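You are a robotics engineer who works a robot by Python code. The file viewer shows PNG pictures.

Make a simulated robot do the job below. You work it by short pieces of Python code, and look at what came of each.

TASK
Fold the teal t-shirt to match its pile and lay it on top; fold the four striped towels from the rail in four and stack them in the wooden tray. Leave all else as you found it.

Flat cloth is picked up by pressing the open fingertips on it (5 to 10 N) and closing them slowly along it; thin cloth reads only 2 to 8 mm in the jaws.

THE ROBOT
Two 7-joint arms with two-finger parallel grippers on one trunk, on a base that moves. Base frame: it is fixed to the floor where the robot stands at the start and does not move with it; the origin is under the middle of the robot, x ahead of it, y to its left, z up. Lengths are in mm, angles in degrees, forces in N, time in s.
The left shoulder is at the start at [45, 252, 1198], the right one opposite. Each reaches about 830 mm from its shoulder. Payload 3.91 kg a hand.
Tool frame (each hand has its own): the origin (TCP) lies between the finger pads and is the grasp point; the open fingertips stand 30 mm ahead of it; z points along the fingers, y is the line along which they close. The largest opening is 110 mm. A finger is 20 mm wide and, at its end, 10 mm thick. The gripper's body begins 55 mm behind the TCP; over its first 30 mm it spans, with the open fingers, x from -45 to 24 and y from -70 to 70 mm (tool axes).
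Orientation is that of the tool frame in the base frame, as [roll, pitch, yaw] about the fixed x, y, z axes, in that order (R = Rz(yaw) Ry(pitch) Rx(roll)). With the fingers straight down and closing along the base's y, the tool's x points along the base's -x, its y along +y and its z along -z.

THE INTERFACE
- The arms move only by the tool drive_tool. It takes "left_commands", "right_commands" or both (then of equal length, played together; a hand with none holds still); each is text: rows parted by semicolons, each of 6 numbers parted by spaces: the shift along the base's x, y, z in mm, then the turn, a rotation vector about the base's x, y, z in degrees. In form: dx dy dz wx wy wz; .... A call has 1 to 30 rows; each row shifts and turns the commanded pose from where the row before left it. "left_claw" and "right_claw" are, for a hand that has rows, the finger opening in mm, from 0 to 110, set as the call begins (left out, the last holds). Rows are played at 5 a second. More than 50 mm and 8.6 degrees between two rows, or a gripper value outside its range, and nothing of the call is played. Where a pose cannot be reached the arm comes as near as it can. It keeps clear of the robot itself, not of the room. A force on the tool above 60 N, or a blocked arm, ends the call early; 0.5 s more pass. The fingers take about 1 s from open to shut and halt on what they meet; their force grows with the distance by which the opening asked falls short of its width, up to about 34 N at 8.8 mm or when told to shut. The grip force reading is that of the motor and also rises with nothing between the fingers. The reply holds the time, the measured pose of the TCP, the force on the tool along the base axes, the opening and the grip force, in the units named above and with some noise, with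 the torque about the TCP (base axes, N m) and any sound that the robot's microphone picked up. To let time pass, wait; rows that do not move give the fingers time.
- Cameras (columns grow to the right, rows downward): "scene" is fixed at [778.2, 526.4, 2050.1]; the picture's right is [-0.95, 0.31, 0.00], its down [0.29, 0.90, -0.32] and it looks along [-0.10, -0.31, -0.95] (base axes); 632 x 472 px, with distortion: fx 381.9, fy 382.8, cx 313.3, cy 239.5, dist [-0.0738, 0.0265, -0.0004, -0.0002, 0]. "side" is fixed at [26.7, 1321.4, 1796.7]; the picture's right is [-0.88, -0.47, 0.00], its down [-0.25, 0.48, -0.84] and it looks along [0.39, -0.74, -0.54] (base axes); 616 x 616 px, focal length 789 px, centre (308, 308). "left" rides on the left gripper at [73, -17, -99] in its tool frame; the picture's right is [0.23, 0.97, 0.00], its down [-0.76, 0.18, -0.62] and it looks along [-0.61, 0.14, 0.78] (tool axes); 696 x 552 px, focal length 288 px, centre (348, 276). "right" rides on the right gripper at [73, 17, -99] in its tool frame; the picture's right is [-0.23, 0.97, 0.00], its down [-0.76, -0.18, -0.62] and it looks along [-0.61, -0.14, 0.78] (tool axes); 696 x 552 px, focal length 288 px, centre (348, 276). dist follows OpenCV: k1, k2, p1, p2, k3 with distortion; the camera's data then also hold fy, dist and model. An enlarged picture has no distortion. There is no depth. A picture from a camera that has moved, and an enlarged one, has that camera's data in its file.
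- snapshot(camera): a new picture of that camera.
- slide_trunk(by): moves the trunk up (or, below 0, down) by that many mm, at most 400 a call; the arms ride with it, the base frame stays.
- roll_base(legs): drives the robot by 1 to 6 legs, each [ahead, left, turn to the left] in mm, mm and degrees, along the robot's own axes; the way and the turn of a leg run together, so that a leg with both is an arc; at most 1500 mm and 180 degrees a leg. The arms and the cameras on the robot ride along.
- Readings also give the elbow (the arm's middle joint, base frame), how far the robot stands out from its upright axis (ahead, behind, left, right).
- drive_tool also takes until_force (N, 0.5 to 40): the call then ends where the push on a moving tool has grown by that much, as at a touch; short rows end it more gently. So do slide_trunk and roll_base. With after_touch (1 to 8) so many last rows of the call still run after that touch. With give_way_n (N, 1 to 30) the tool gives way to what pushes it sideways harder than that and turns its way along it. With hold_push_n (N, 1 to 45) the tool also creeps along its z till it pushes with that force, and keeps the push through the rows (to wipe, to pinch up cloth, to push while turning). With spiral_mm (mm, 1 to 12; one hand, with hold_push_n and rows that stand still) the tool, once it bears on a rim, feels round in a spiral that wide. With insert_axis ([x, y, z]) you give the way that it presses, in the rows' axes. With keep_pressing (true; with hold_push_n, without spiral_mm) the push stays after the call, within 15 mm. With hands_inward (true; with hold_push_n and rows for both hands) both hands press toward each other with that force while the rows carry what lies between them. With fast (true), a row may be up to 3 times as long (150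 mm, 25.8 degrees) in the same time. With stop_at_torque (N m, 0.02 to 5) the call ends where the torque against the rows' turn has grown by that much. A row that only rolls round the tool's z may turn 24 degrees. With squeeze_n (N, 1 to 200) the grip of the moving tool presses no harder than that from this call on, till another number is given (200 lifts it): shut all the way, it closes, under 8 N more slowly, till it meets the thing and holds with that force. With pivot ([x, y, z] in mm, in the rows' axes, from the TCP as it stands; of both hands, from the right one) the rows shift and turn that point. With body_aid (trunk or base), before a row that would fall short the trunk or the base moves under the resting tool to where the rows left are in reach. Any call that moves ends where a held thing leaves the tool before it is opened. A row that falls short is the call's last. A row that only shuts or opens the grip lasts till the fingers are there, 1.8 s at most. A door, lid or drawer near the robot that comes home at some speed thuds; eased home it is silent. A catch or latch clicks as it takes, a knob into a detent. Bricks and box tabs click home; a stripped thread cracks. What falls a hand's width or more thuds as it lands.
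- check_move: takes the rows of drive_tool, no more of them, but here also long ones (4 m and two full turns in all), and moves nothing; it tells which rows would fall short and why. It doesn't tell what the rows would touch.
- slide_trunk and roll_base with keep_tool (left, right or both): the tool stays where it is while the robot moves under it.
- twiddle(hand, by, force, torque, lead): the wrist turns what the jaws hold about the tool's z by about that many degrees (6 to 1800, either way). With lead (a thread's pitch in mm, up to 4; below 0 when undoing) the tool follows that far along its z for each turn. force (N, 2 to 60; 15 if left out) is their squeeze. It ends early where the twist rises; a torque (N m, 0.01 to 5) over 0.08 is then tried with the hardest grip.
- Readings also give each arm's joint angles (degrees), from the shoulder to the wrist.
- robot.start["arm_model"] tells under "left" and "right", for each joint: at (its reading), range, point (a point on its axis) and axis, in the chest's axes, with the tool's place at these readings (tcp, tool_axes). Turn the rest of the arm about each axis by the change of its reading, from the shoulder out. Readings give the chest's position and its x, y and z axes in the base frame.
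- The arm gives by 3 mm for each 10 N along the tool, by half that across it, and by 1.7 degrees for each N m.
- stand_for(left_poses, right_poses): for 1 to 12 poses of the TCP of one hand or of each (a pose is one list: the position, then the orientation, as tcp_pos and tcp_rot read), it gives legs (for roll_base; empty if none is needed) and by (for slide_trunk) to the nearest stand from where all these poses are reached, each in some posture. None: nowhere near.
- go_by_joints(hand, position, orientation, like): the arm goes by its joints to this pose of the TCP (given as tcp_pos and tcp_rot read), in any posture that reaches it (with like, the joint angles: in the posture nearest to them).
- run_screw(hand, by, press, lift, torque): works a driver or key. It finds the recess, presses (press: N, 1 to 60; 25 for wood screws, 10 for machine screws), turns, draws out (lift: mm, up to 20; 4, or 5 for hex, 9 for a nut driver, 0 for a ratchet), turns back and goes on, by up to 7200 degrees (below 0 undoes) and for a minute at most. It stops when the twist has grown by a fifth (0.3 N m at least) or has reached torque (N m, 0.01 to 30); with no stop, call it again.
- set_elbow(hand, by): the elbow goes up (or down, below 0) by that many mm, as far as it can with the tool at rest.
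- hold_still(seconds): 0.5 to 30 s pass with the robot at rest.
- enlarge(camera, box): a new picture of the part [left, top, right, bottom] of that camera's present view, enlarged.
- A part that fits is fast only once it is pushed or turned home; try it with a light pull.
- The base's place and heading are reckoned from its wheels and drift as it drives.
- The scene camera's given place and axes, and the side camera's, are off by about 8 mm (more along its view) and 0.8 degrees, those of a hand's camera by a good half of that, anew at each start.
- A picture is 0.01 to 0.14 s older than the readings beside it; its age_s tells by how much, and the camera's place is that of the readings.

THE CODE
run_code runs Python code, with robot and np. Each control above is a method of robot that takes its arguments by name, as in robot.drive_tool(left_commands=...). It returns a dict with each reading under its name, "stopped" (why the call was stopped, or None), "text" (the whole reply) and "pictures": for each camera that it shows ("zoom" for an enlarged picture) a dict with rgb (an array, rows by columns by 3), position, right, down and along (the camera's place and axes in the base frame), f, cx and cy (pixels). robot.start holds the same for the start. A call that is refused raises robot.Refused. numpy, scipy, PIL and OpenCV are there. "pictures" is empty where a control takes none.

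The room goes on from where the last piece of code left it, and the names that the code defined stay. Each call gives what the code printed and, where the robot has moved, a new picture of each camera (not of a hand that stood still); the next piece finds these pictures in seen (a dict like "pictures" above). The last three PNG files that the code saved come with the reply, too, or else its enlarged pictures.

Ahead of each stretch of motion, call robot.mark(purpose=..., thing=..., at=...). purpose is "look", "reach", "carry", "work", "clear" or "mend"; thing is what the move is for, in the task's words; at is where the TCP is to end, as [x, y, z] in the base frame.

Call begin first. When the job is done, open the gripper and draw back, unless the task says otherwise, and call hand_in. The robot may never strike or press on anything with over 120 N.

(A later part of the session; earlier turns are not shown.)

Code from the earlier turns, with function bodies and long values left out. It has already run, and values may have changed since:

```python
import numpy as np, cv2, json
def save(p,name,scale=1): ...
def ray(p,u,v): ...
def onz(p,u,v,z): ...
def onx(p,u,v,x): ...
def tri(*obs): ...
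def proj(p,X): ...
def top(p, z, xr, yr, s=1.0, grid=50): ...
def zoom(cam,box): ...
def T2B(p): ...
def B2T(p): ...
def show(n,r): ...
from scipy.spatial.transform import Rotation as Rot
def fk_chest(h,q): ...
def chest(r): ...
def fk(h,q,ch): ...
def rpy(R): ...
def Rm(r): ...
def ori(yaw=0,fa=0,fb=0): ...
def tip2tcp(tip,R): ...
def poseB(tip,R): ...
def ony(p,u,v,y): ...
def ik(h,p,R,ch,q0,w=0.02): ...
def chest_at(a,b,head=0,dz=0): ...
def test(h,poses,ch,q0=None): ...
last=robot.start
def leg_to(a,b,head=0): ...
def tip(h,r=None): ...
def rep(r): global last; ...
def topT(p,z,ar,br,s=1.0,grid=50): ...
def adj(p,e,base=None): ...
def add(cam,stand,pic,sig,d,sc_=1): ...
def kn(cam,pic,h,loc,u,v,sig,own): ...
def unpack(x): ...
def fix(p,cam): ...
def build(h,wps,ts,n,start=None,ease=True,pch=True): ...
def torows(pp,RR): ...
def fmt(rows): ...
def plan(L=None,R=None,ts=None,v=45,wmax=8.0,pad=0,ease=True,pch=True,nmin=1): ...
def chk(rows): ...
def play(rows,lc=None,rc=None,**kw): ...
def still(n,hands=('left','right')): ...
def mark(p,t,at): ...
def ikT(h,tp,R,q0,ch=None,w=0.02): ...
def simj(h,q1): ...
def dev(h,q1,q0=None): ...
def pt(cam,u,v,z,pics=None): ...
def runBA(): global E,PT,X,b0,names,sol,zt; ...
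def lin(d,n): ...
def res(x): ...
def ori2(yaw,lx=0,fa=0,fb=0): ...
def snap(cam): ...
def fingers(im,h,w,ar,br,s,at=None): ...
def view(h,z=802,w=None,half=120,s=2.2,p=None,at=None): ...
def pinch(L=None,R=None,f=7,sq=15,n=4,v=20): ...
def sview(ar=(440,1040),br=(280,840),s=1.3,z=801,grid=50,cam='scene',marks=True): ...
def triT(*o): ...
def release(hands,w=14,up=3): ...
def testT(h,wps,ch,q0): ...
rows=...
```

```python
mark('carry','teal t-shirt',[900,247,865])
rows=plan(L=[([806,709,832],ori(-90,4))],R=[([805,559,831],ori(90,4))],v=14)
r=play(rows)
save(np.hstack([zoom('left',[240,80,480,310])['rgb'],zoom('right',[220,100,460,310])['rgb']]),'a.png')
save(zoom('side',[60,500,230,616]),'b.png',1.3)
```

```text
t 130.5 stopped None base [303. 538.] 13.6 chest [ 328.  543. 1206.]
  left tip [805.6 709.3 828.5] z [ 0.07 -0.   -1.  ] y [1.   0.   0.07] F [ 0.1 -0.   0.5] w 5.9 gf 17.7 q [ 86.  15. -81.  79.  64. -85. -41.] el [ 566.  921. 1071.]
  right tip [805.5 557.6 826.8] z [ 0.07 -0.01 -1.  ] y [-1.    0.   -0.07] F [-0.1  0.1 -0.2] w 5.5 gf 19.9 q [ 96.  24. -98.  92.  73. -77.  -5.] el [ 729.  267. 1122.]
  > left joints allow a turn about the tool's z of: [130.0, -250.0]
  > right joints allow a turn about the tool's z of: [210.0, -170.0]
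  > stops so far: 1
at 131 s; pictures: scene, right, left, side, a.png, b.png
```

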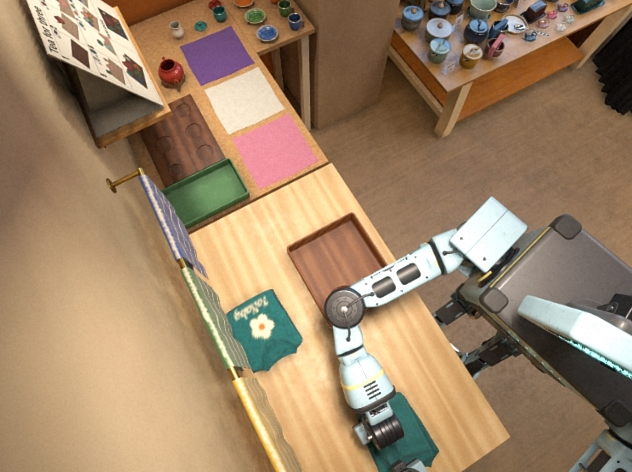

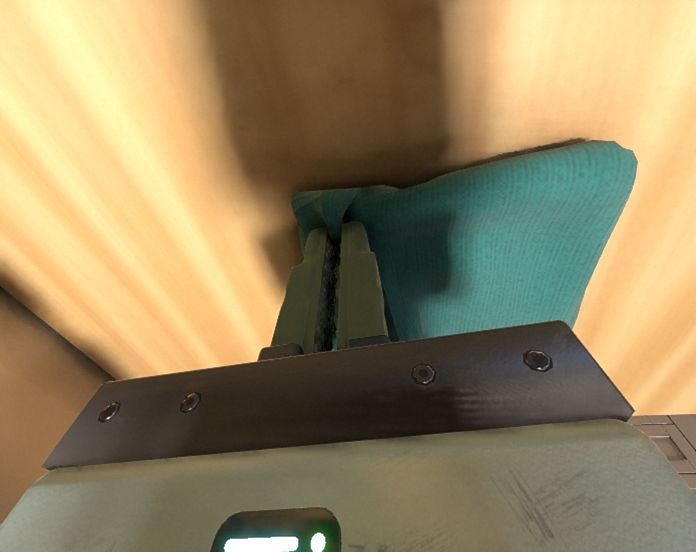

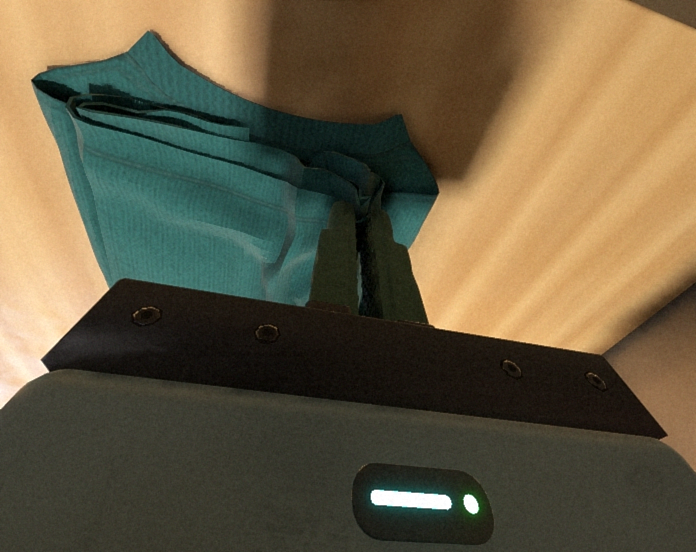

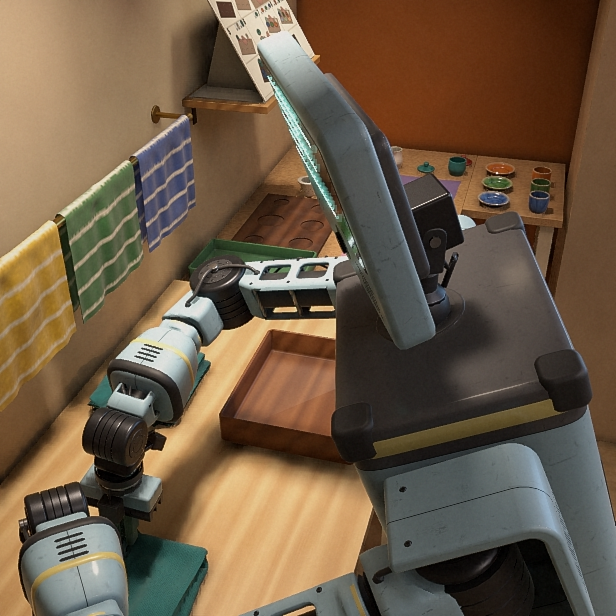

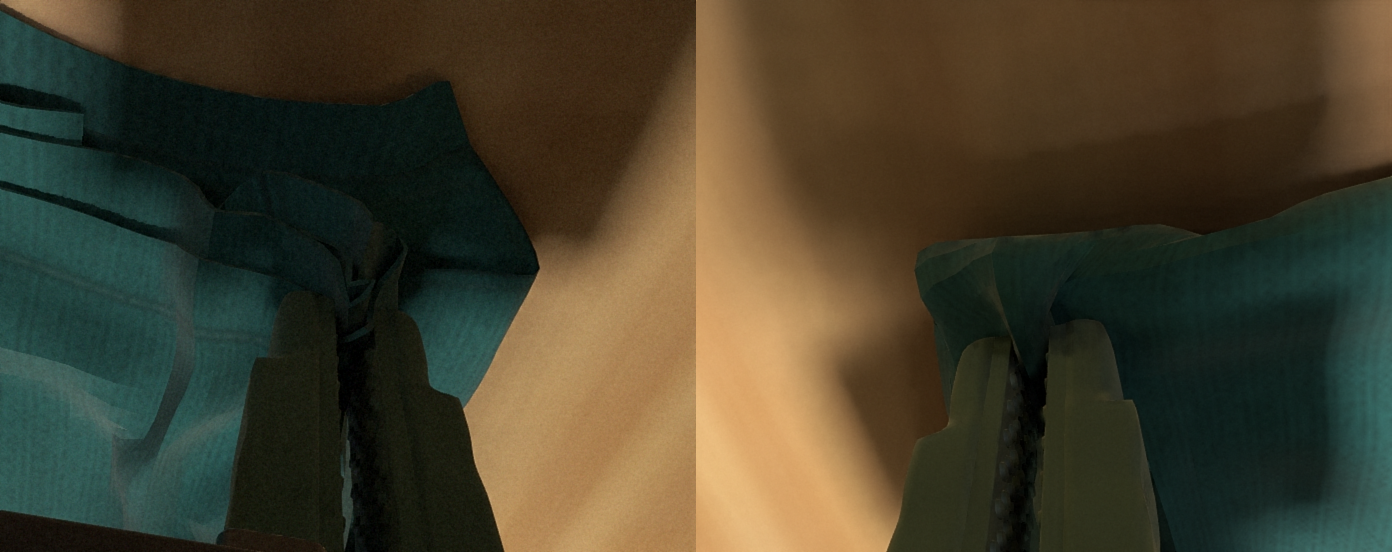

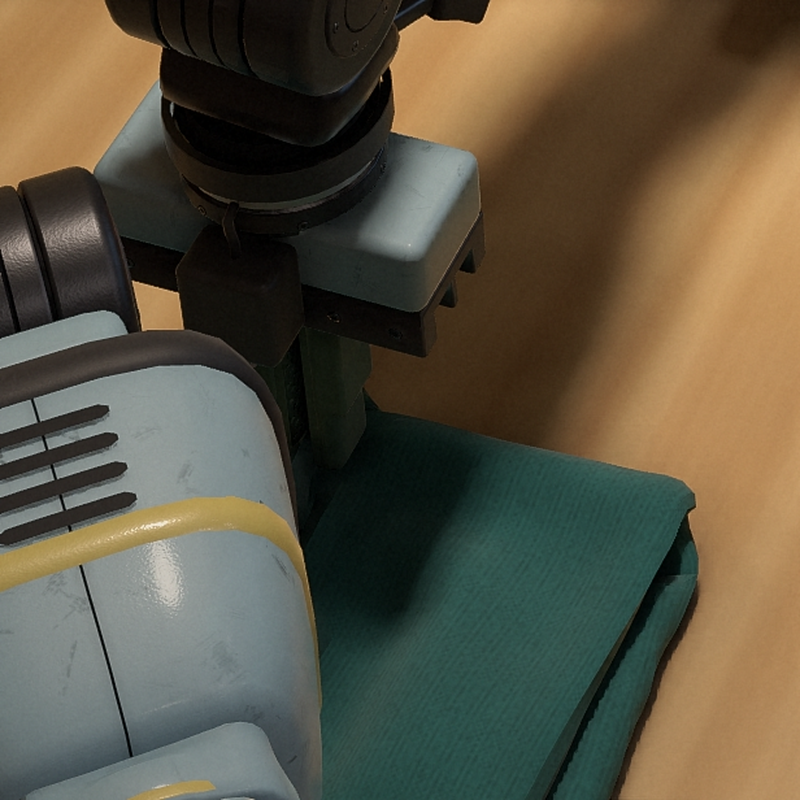

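```python
mark('mend','teal t-shirt',[818,708,836])
rows=plan(L=[([810,709,815],ori(-90,0))],R=[([815,559,811],ori(90,0))],v=12)
r=play(rows)
r=play(still(2,('left',)),26)
rows=plan(L=[([812,709,826],ori(-90,-3)),([818,708,828],ori(-90,-7))],v=10)
r=play(rows,42)
save(view('left',z=806,half=70,s=5),'a.png')
save(zoom('left',[240,80,480,310]),'b.png',1.3)
```

```text
t 132.2 stopped None base [303. 538.] 13.6 chest [ 328.  543. 1206.]
  left tip [810.2 709.6 814.3] z [ 0.    0.01 -1.  ] y [ 1. -0.  0.] F [0.1 0.2 1.1] w 5.9 gf 18.2 q [ 85.  12. -81.  71.  66. -86. -46.] el [ 573.  904. 1068.]
  right tip [815.4 560.1 810.6] z [ 0.  0. -1.] y [-1. -0. -0.] F [-0.5 -0.1  0.9] w 5.5 gf 19.1 q [ 94.  23. -97.  85.  77. -76. -12.] el [ 728.  276. 1112.]
  > left joints allow a turn about the tool's z of: [130.0, -250.0]
  > right joints allow a turn about the tool's z of: [190.0, -160.0]
  > stops so far: 1
t 132.9 stopped None base [303. 538.] 13.6 chest [ 328.  543. 1206.]
  left tip [810.5 709.6 813.5] z [ 0.    0.01 -1.  ] y [ 1. -0.  0.] F [0.4 0.4 0.3] w 26.0 gf 0.0 q [ 85.  12. -81.  71.  66. -86. -46.] el [ 573.  904. 1068.]
  right tip [815.5 559.9 810.7] z [ 0.  0. -1.] y [-1. -0. -0.] F [-0.6  0.   0.9] w 5.5 gf 19.1 q [ 94.  23. -97.  85.  77. -76. -12.] el [ 728.  274. 1112.]
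  > left joints allow a turn about the tool's z of: [130.0, -250.0]
  > stops so far: 1
t 133.8 stopped None base [303. 538.] 13.6 chest [ 328.  543. 1206.]
  left tip [818.2 707.5 828. ] z [-0.13 -0.   -0.99] y [ 0.99 -0.   -0.13] F [ 0.5  0.3 -0.1] w 41.8 gf 0.0 q [ 88.   6. -79.  59.  72. -91. -52.] el [ 588.  874. 1081.]
  right tip [815.4 559.9 810.5] z [-0.  0. -1.] y [-1. -0. -0.] F [-0.7  0.1  0.7] w 5.5 gf 19.6 q [ 94.  23. -97.  85.  77. -76. -12.] el [ 728.  274. 1112.]
  > left joints allow a turn about the tool's z of: [120.0, -230.0]
  > stops so far: 1
at 134 s; pictures: scene, right, left, side, a.png, b.png
```

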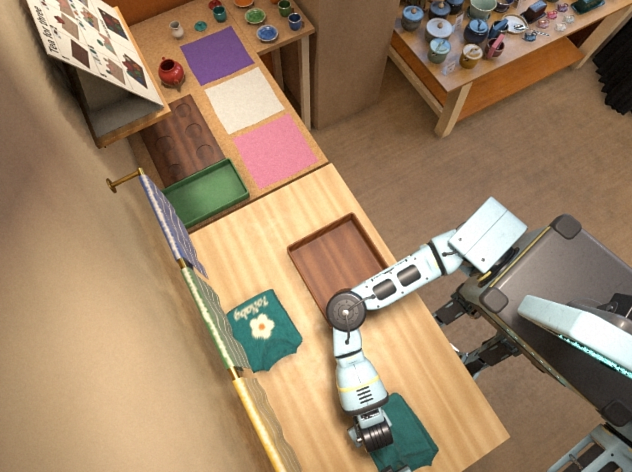

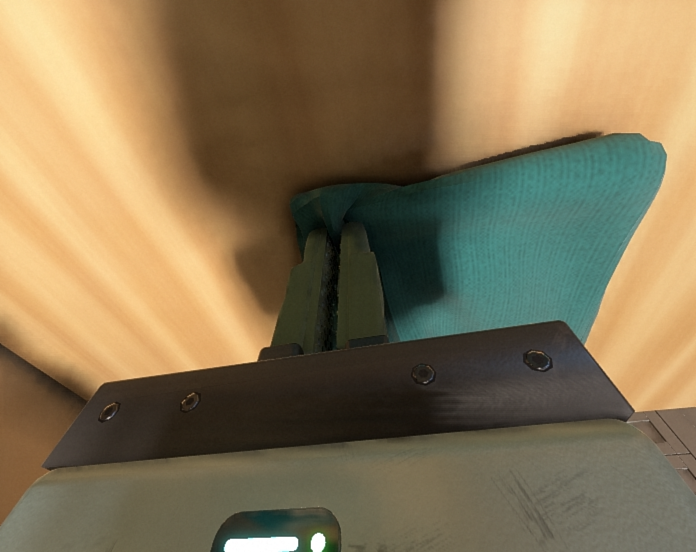

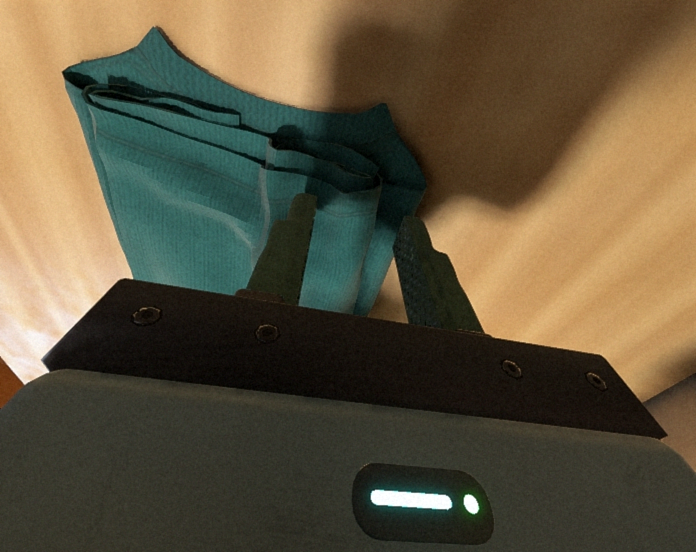

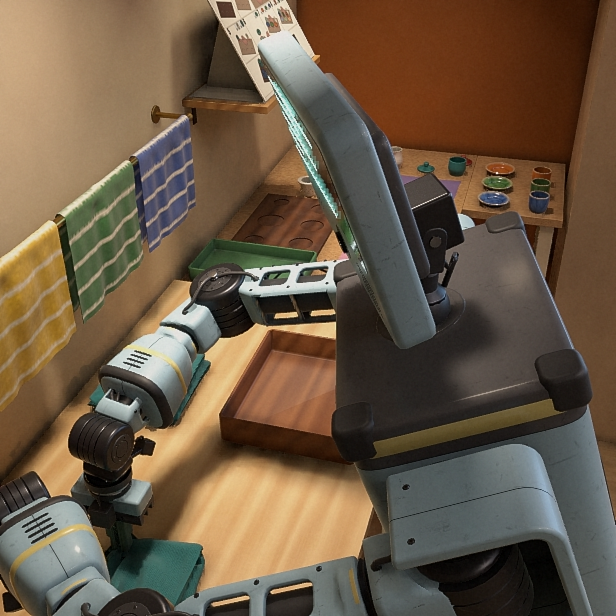

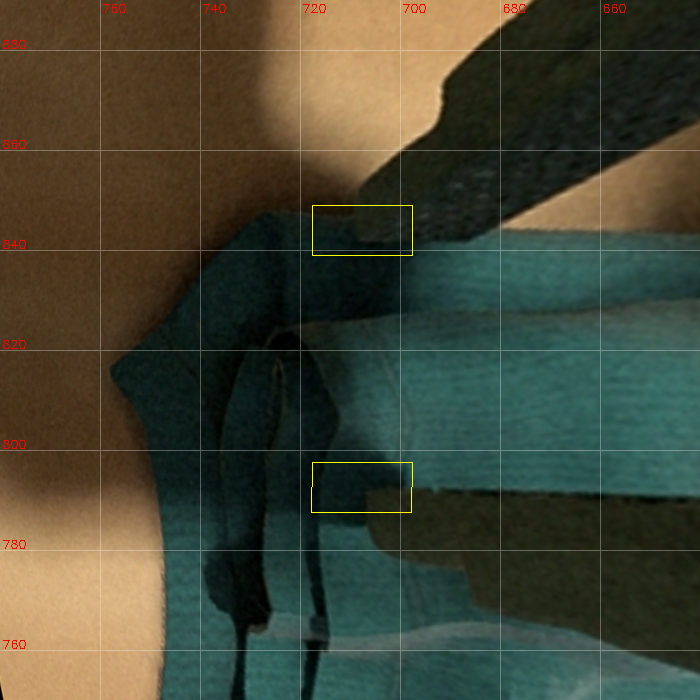

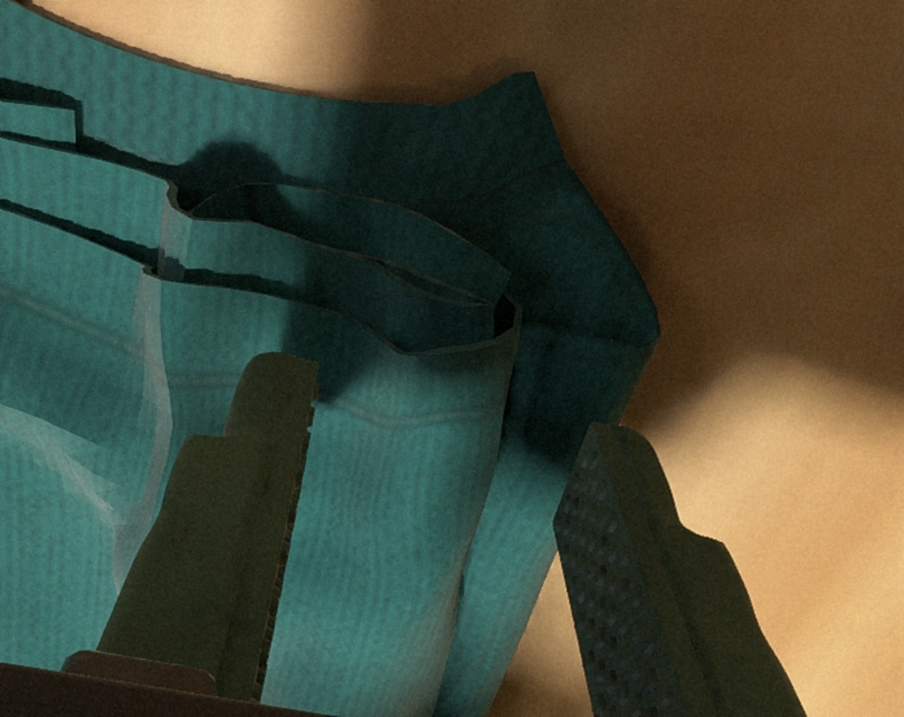

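```python
r=pinch(L=[([818,706,812],ori(-90,-7))],f=10,sq=20,n=5)
save(zoom('left',[240,80,480,310]),'b.png',1.3)
```

```text
t 134.4 stopped None base [303. 538.] 13.6 chest [ 328.  543. 1206.]
  left tip [818.1 706.6 812.1] z [-0.13 -0.   -0.99] y [ 0.99 -0.   -0.13] F [0.3 0.5 0.5] w 41.8 gf 0.0 q [ 87.   6. -80.  57.  71. -90. -53.] el [ 586.  869. 1074.]
  right tip [815.5 559.9 810.7] z [ 0.  0. -1.] y [-1. -0. -0.] F [-0.5 -0.1  0.8] w 5.5 gf 19.8 q [ 94.  23. -97.  85.  77. -76. -12.] el [ 728.  274. 1112.]
  > left joints allow a turn about the tool's z of: [120.0, -230.0]
  > stops so far: 1
t 135.5 stopped None base [303. 538.] 13.6 chest [ 327.  543. 1206.]
  left tip [817.3 706.4 805.4] z [-0.12 -0.   -0.99] y [ 0.99 -0.   -0.12] F [-0.5  1.1 12. ] w 41.6 gf 0.1 q [ 86.   6. -80.  57.  70. -89. -53.] el [ 585.  868. 1070.]
  right tip [815.1 559.8 810.4] z [ 0.  0. -1.] y [-1. -0. -0.] F [-0.2  0.   0.8] w 5.5 gf 19.1 q [ 94.  23. -97.  85.  76. -76. -12.] el [ 728.  275. 1111.]
  > left joints allow a turn about the tool's z of: [120.0, -250.0]
  > stops so far: 1
t 137.8 stopped None base [303. 538.] 13.6 chest [ 327.  543. 1206.]
  left tip [816.4 706.1 805. ] z [-0.12 -0.   -0.99] y [ 0.99 -0.   -0.12] F [-2.3  0.1 11.5] w 8.8 gf 19.0 q [ 86.   6. -80.  57.  70. -89. -53.] el [ 585.  867. 1070.]
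  right tip [814.9 559.7 810.8] z [ 0.  0. -1.] y [-1. -0. -0.] F [-0.3  0.1  0.7] w 5.5 gf 19.7 q [ 94.  23. -97.  85.  76. -76. -12.] el [ 728.  275. 1111.]
  > left joints allow a turn about the tool's z of: [120.0, -250.0]
  > stops so far: 1
at 138 s; pictures: scene, left, side, b.png
```

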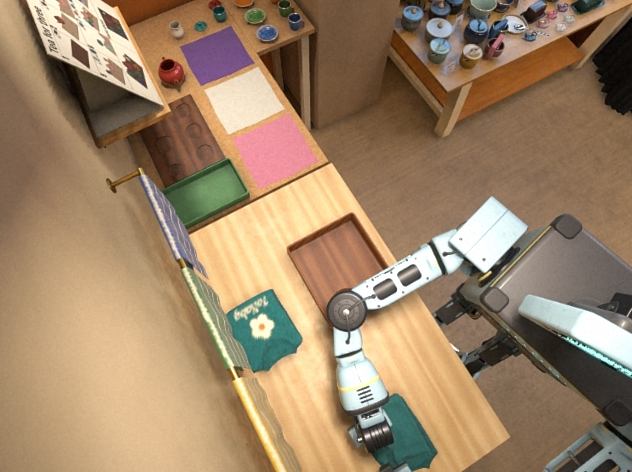

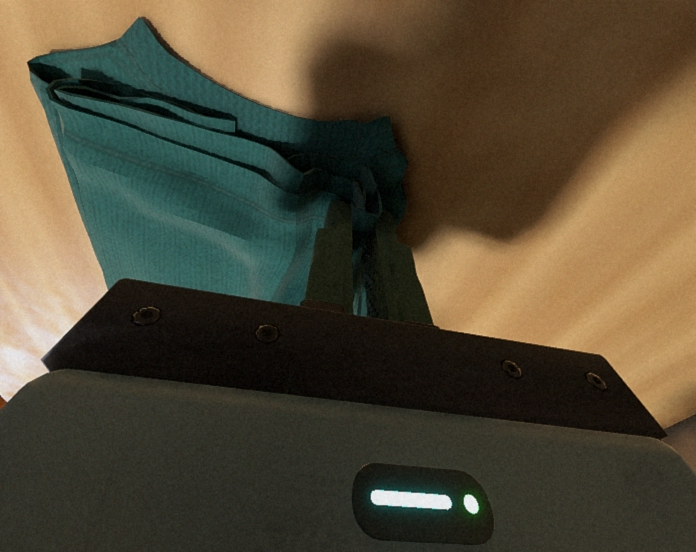

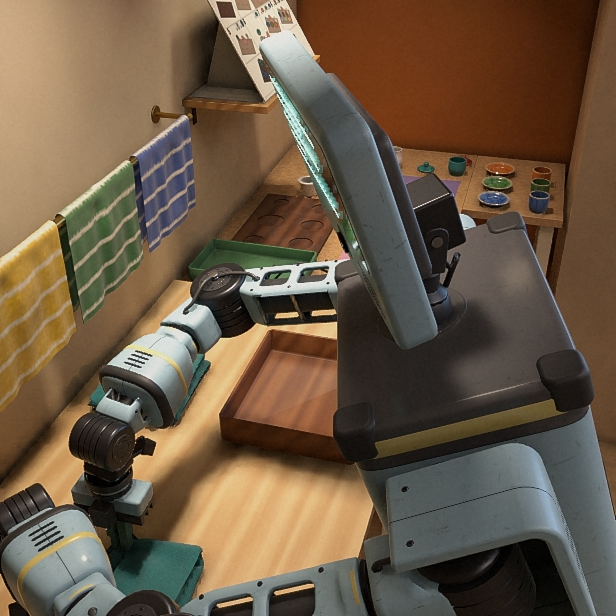

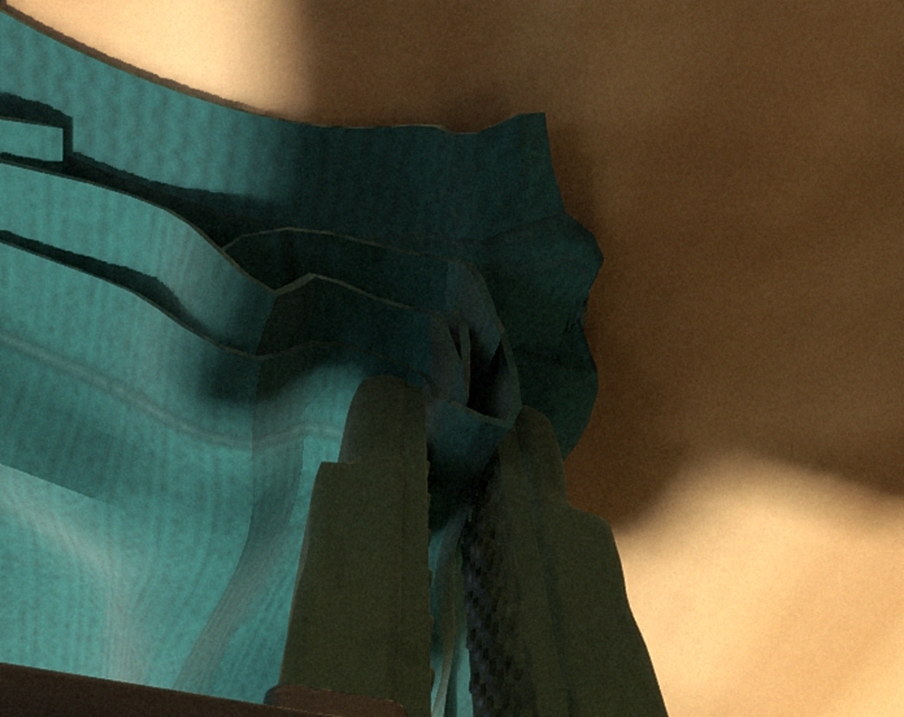

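```python
mark('carry','teal t-shirt',[900,247,865])
rows=plan(L=[([803,707,830],ori(-90,0)),([770,708,862],ori(-90,8))],R=[([803,559,830],ori(90,3)),([770,558,860],ori(90,8))],v=18)
if chk(rows): r=play(rows)
save(np.hstack([zoom('left',[200,40,480,310])['rgb'],zoom('right',[220,80,500,330])['rgb']]),'a.png')
```

```text
6 rows: every row is in reach
t 139.6 stopped None base [303. 538.] 13.6 chest [ 328.  543. 1206.]
  left tip [770.2 708.3 858.1] z [ 0.14  0.   -0.99] y [ 0.99 -0.    0.14] F [ 0.5 -0.9 -0.1] w 8.4 gf 17.3 q [ 85.  21. -80.  95.  60. -89. -33.] el [ 550.  952. 1071.]
  right tip [770.8 557.9 859.7] z [ 0.13  0.01 -0.99] y [-0.99  0.   -0.13] F [-0.   1.4  0. ] w 5.5 gf 19.2 q [ 99.  27. -98. 105.  70. -80.   5.] el [ 732.  255. 1138.]
  > left joints allow a turn about the tool's z of: [140.0, -230.0]
  > right joints allow a turn about the tool's z of: [190.0, -180.0]
  > stops so far: 1
at 140 s; pictures: scene, right, left, side, a.png
```

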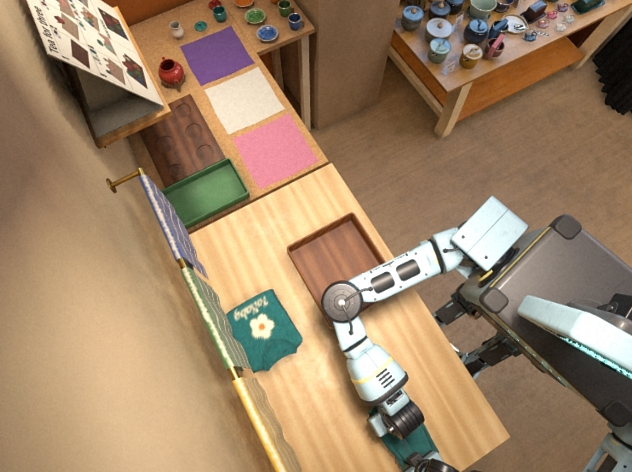

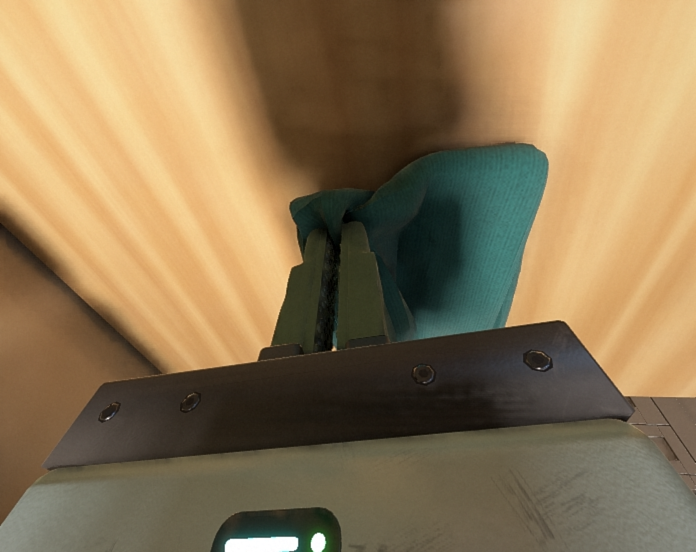

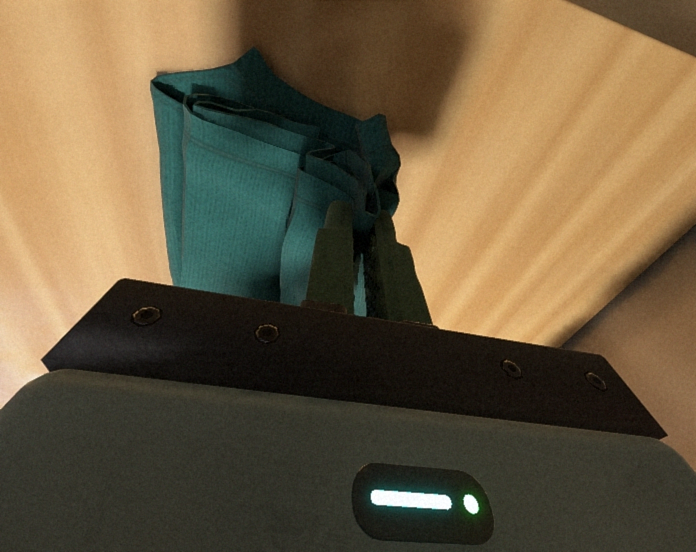

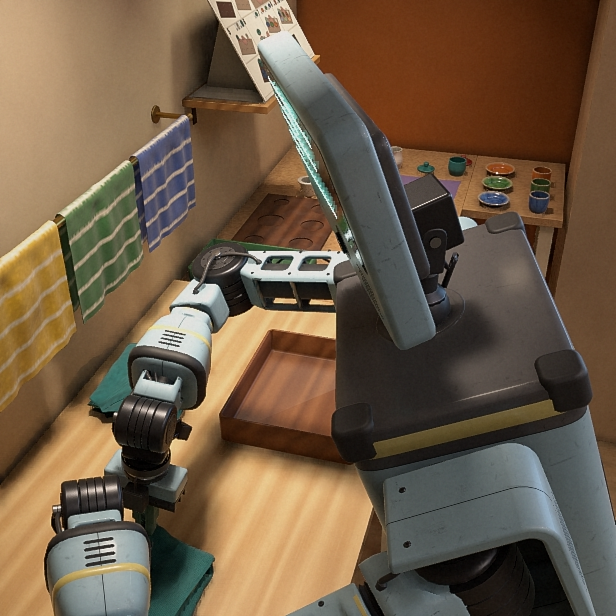

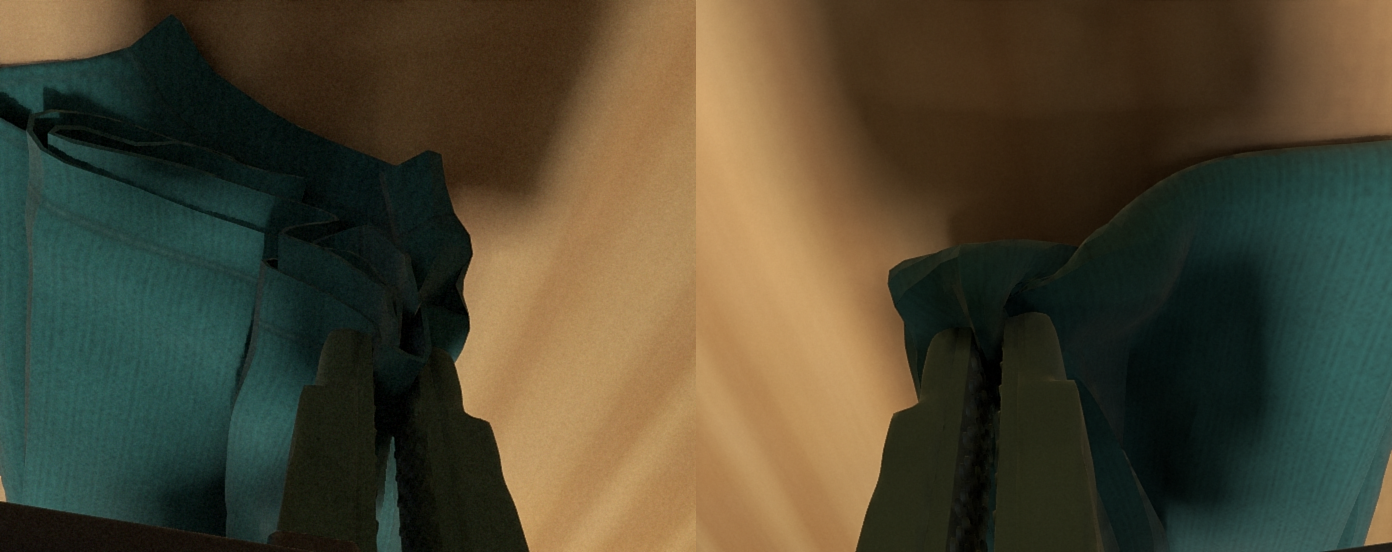

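```python
def rotz(d): return Rot.from_euler('z',d,degrees=True).as_matrix()
def robo(ah,lf,z,R):
    x,y,hd=last['robot x, y, heading'];c=B2T([x,y,0]);Rz=rotz(hd-11.4)
    return (c+Rz@[ah,lf,0]+[0,0,z],Rz@R)
rows=plan(L=[([735,707,915],ori(-90,14)),([735,712,975],ori(-86,24)),robo(470,73.5,1035,ori(-90,36))],
          R=[([735,560,912],ori(90,14)),([745,565,972],ori(94,24)),robo(470,-73.5,1032,ori(90,36))],v=28)
if chk(rows):
    r=play(rows)
    save(np.hstack([zoom('left',[200,40,480,310])['rgb'],zoom('right',[220,80,500,330])['rgb']]),'a.png')
    save(zoom('side',[60,420,260,616]),'b.png',1.3)
```

```text
8 rows: every row is in reach
t 141.9 stopped None base [303. 538.] 13.6 chest [ 328.  543. 1207.]
  left tip [ 742.7  719.8 1035.1] z [ 0.57  0.14 -0.81] y [0.78 0.19 0.59] F [ 0.8 -1.   0.6] w 7.7 gf 24.1 q [  99.   27.  -77.  126.   50. -104.   -1.] el [ 555.  986. 1152.]
  right tip [ 777.1  577.2 1031.8] z [ 0.58  0.14 -0.81] y [-0.78 -0.19 -0.59] F [ 0.2  0.1 -0.7] w 5.5 gf 18.3 q [116.  28. -95. 126.  58. -91.   9.] el [ 734.  251. 1233.]
  > left joints allow a turn about the tool's z of: [190.0, -180.0]
  > right joints allow a turn about the tool's z of: [180.0, -210.0]
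  > stops so far: 1
at 143 s; pictures: scene, right, left, side, a.png, b.png
```

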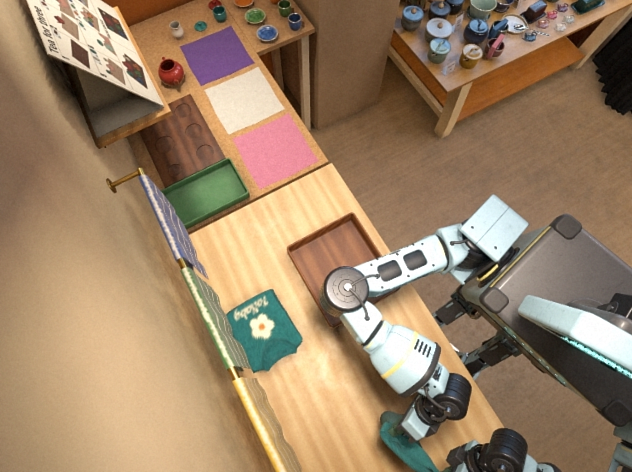

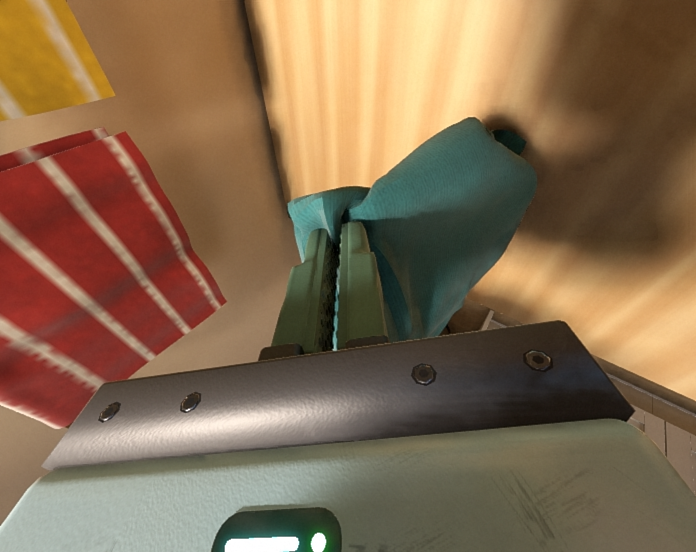

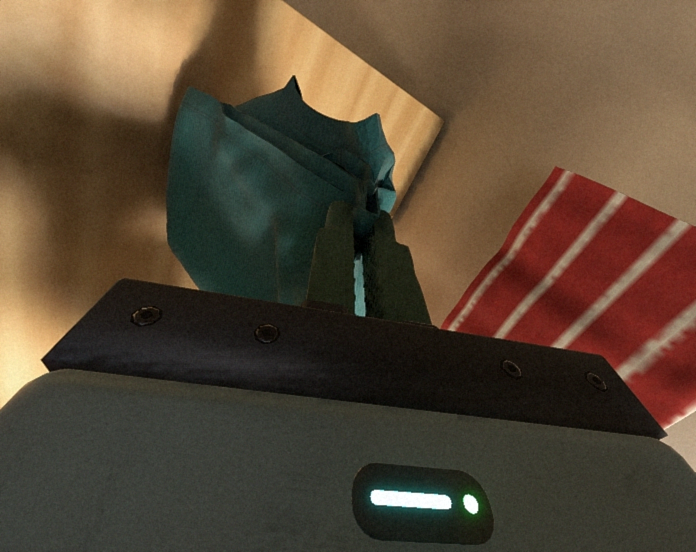

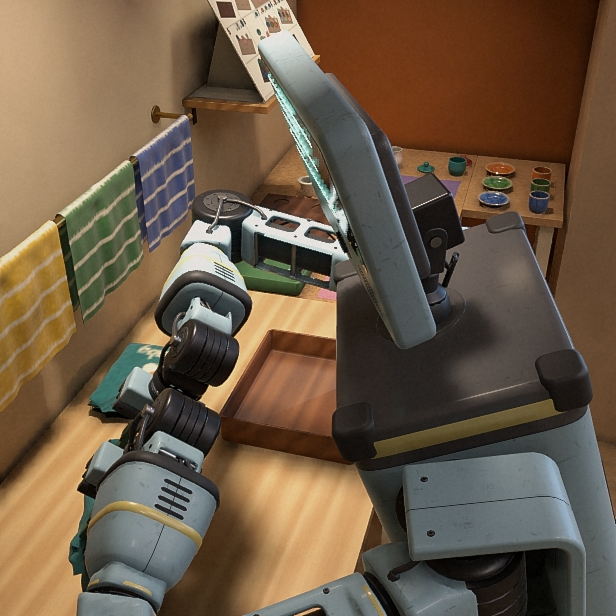

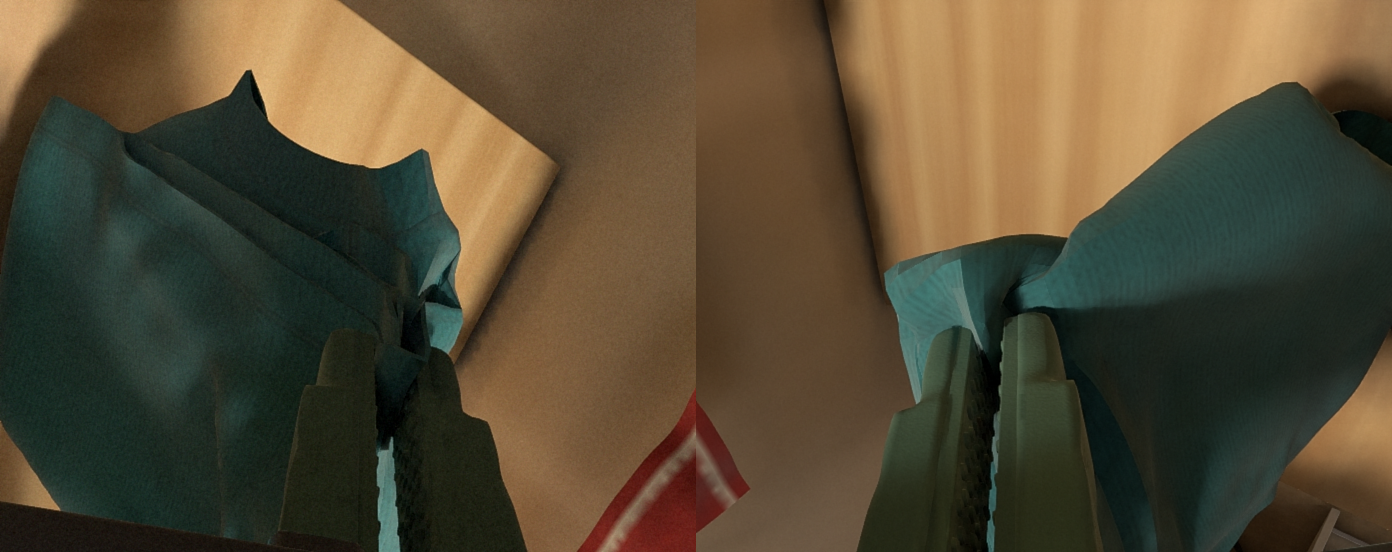

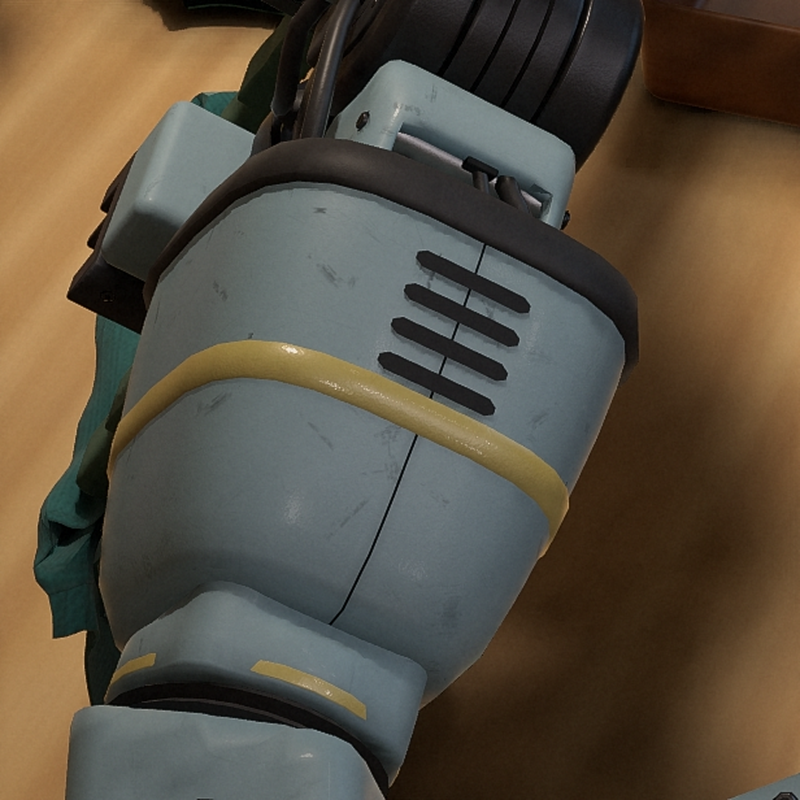

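```python
zA=fix(zoom('right',[400,80,580,250]),'right');save(zA,'a.png',1.3)
zB=fix(zoom('left',[140,50,420,320]),'left');save(zB,'b.png',1.3)
zC=fix(zoom('scene',[365,395,455,472]),'scene');save(zC,'c.png',1.3)
print(pt('right',515,140,800),pt('right',475,118,890),pt('left',190,87,890),pt('left',168,240,890))
```

```text
[743.8 597.  800. ] [763.1 556.3 890. ] [698.7 734.  890. ] [696.2 616.9 890. ]
at 143 s; pictures: a.png, b.png, c.png
```

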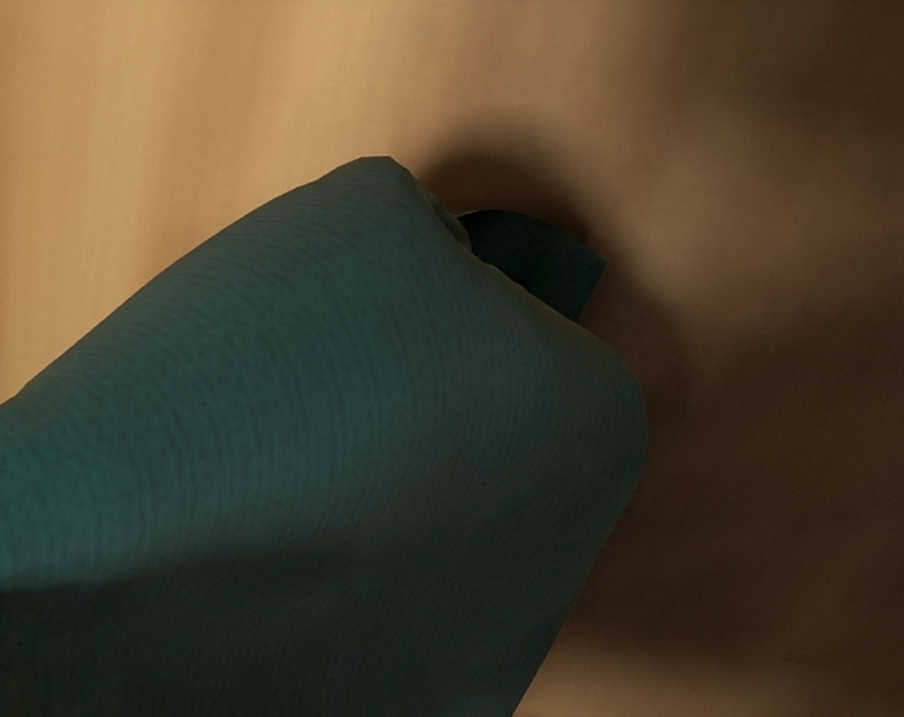

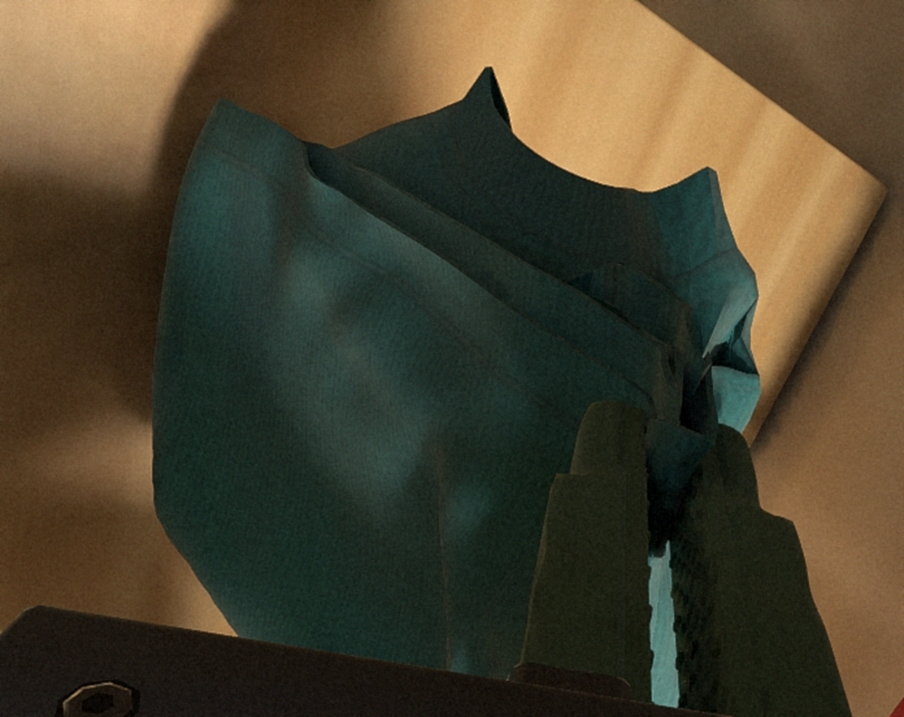

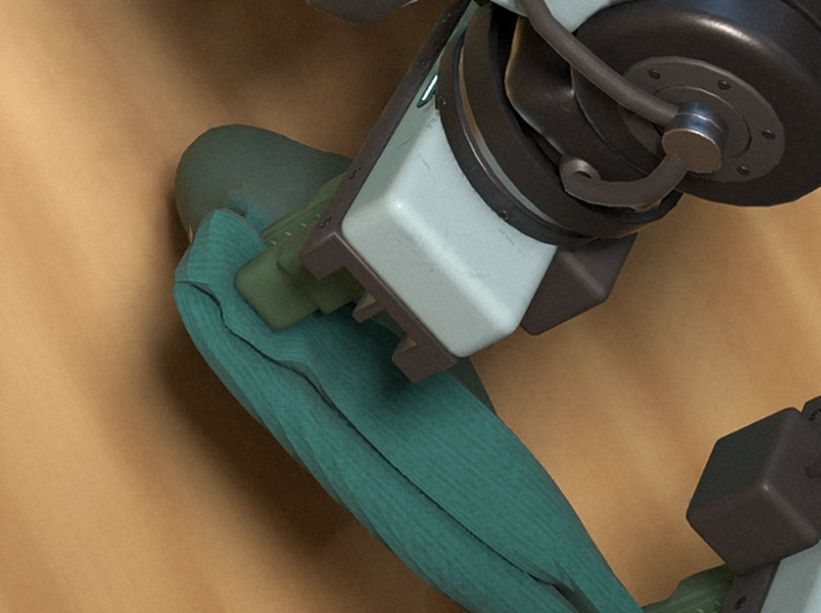

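```python
mark('mend','teal t-shirt',[640,712,836])
r=rep(robot.roll_base(legs=[leg_to(250,560,0)]))
rows=plan(L=[([810,680,1095],ori(-90,45)),([880,708,1085],ori(-90,48)),([790,712,945],ori(-90,44)),([715,712,865],ori(-90,40)),([660,712,826],ori(-90,36))],
          R=[([810,533,1092],ori(90,45)),([880,561,1082],ori(90,48)),([790,565,942],ori(90,44)),([715,565,862],ori(90,40)),([660,565,822],ori(90,36))],v=32)
if chk(rows): r=play(rows)
save(sview(ar=(560,1020),br=(400,820),s=2,z=803,grid=20),'a.png')
save(zoom('side',[0,460,260,616]),'b.png',1.3)
```

```text
t 144.3 stopped None base [251. 557.] 0.4 chest [ 277.  558. 1206.]
  left tip [ 720.9  634.7 1033.9] z [ 0.59  0.   -0.81] y [0.81 0.01 0.59] F [ 0.4 -0.8  0.2] w 7.7 gf 23.4 q [  99.   27.  -77.  126.   50. -104.   -1.] el [ 599.  937. 1151.]
  right tip [ 721.2  487.6 1030.9] z [ 0.59  0.   -0.81] y [-0.81 -0.   -0.59] F [ 0.4  0.  -0.7] w 5.3 gf 18.4 q [116.  28. -95. 126.  58. -91.   9.] el [ 604.  180. 1233.]
  > stops so far: 1
21 rows: every row is in reach
t 149.0 stopped None base [251. 558.] 0.4 chest [ 275.  559. 1207.]
  left tip [658.6 713.1 826.5] z [ 0.59 -0.   -0.81] y [0.81 0.   0.59] F [ 0.8 -1.6  0.6] w 7.7 gf 23.5 q [ 74.  43. -95. 131.  16. -86.   2.] el [ 504. 1018. 1046.]
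  right tip [658.  565.7 822.7] z [ 0.59  0.   -0.81] y [-0.81 -0.   -0.59] F [0.5 0.8 0.2] w 5.3 gf 17.7 q [  93.    9. -112.  114.   31.  -90.   26.] el [ 611.  283. 1093.]
  > left joints allow a turn about the tool's z of: [220.0, -250.0]
  > right joints allow a turn about the tool's z of: [220.0, -130.0]
  > stops so far: 1
at 150 s; pictures: scene, right, left, side, a.png, b.png
```

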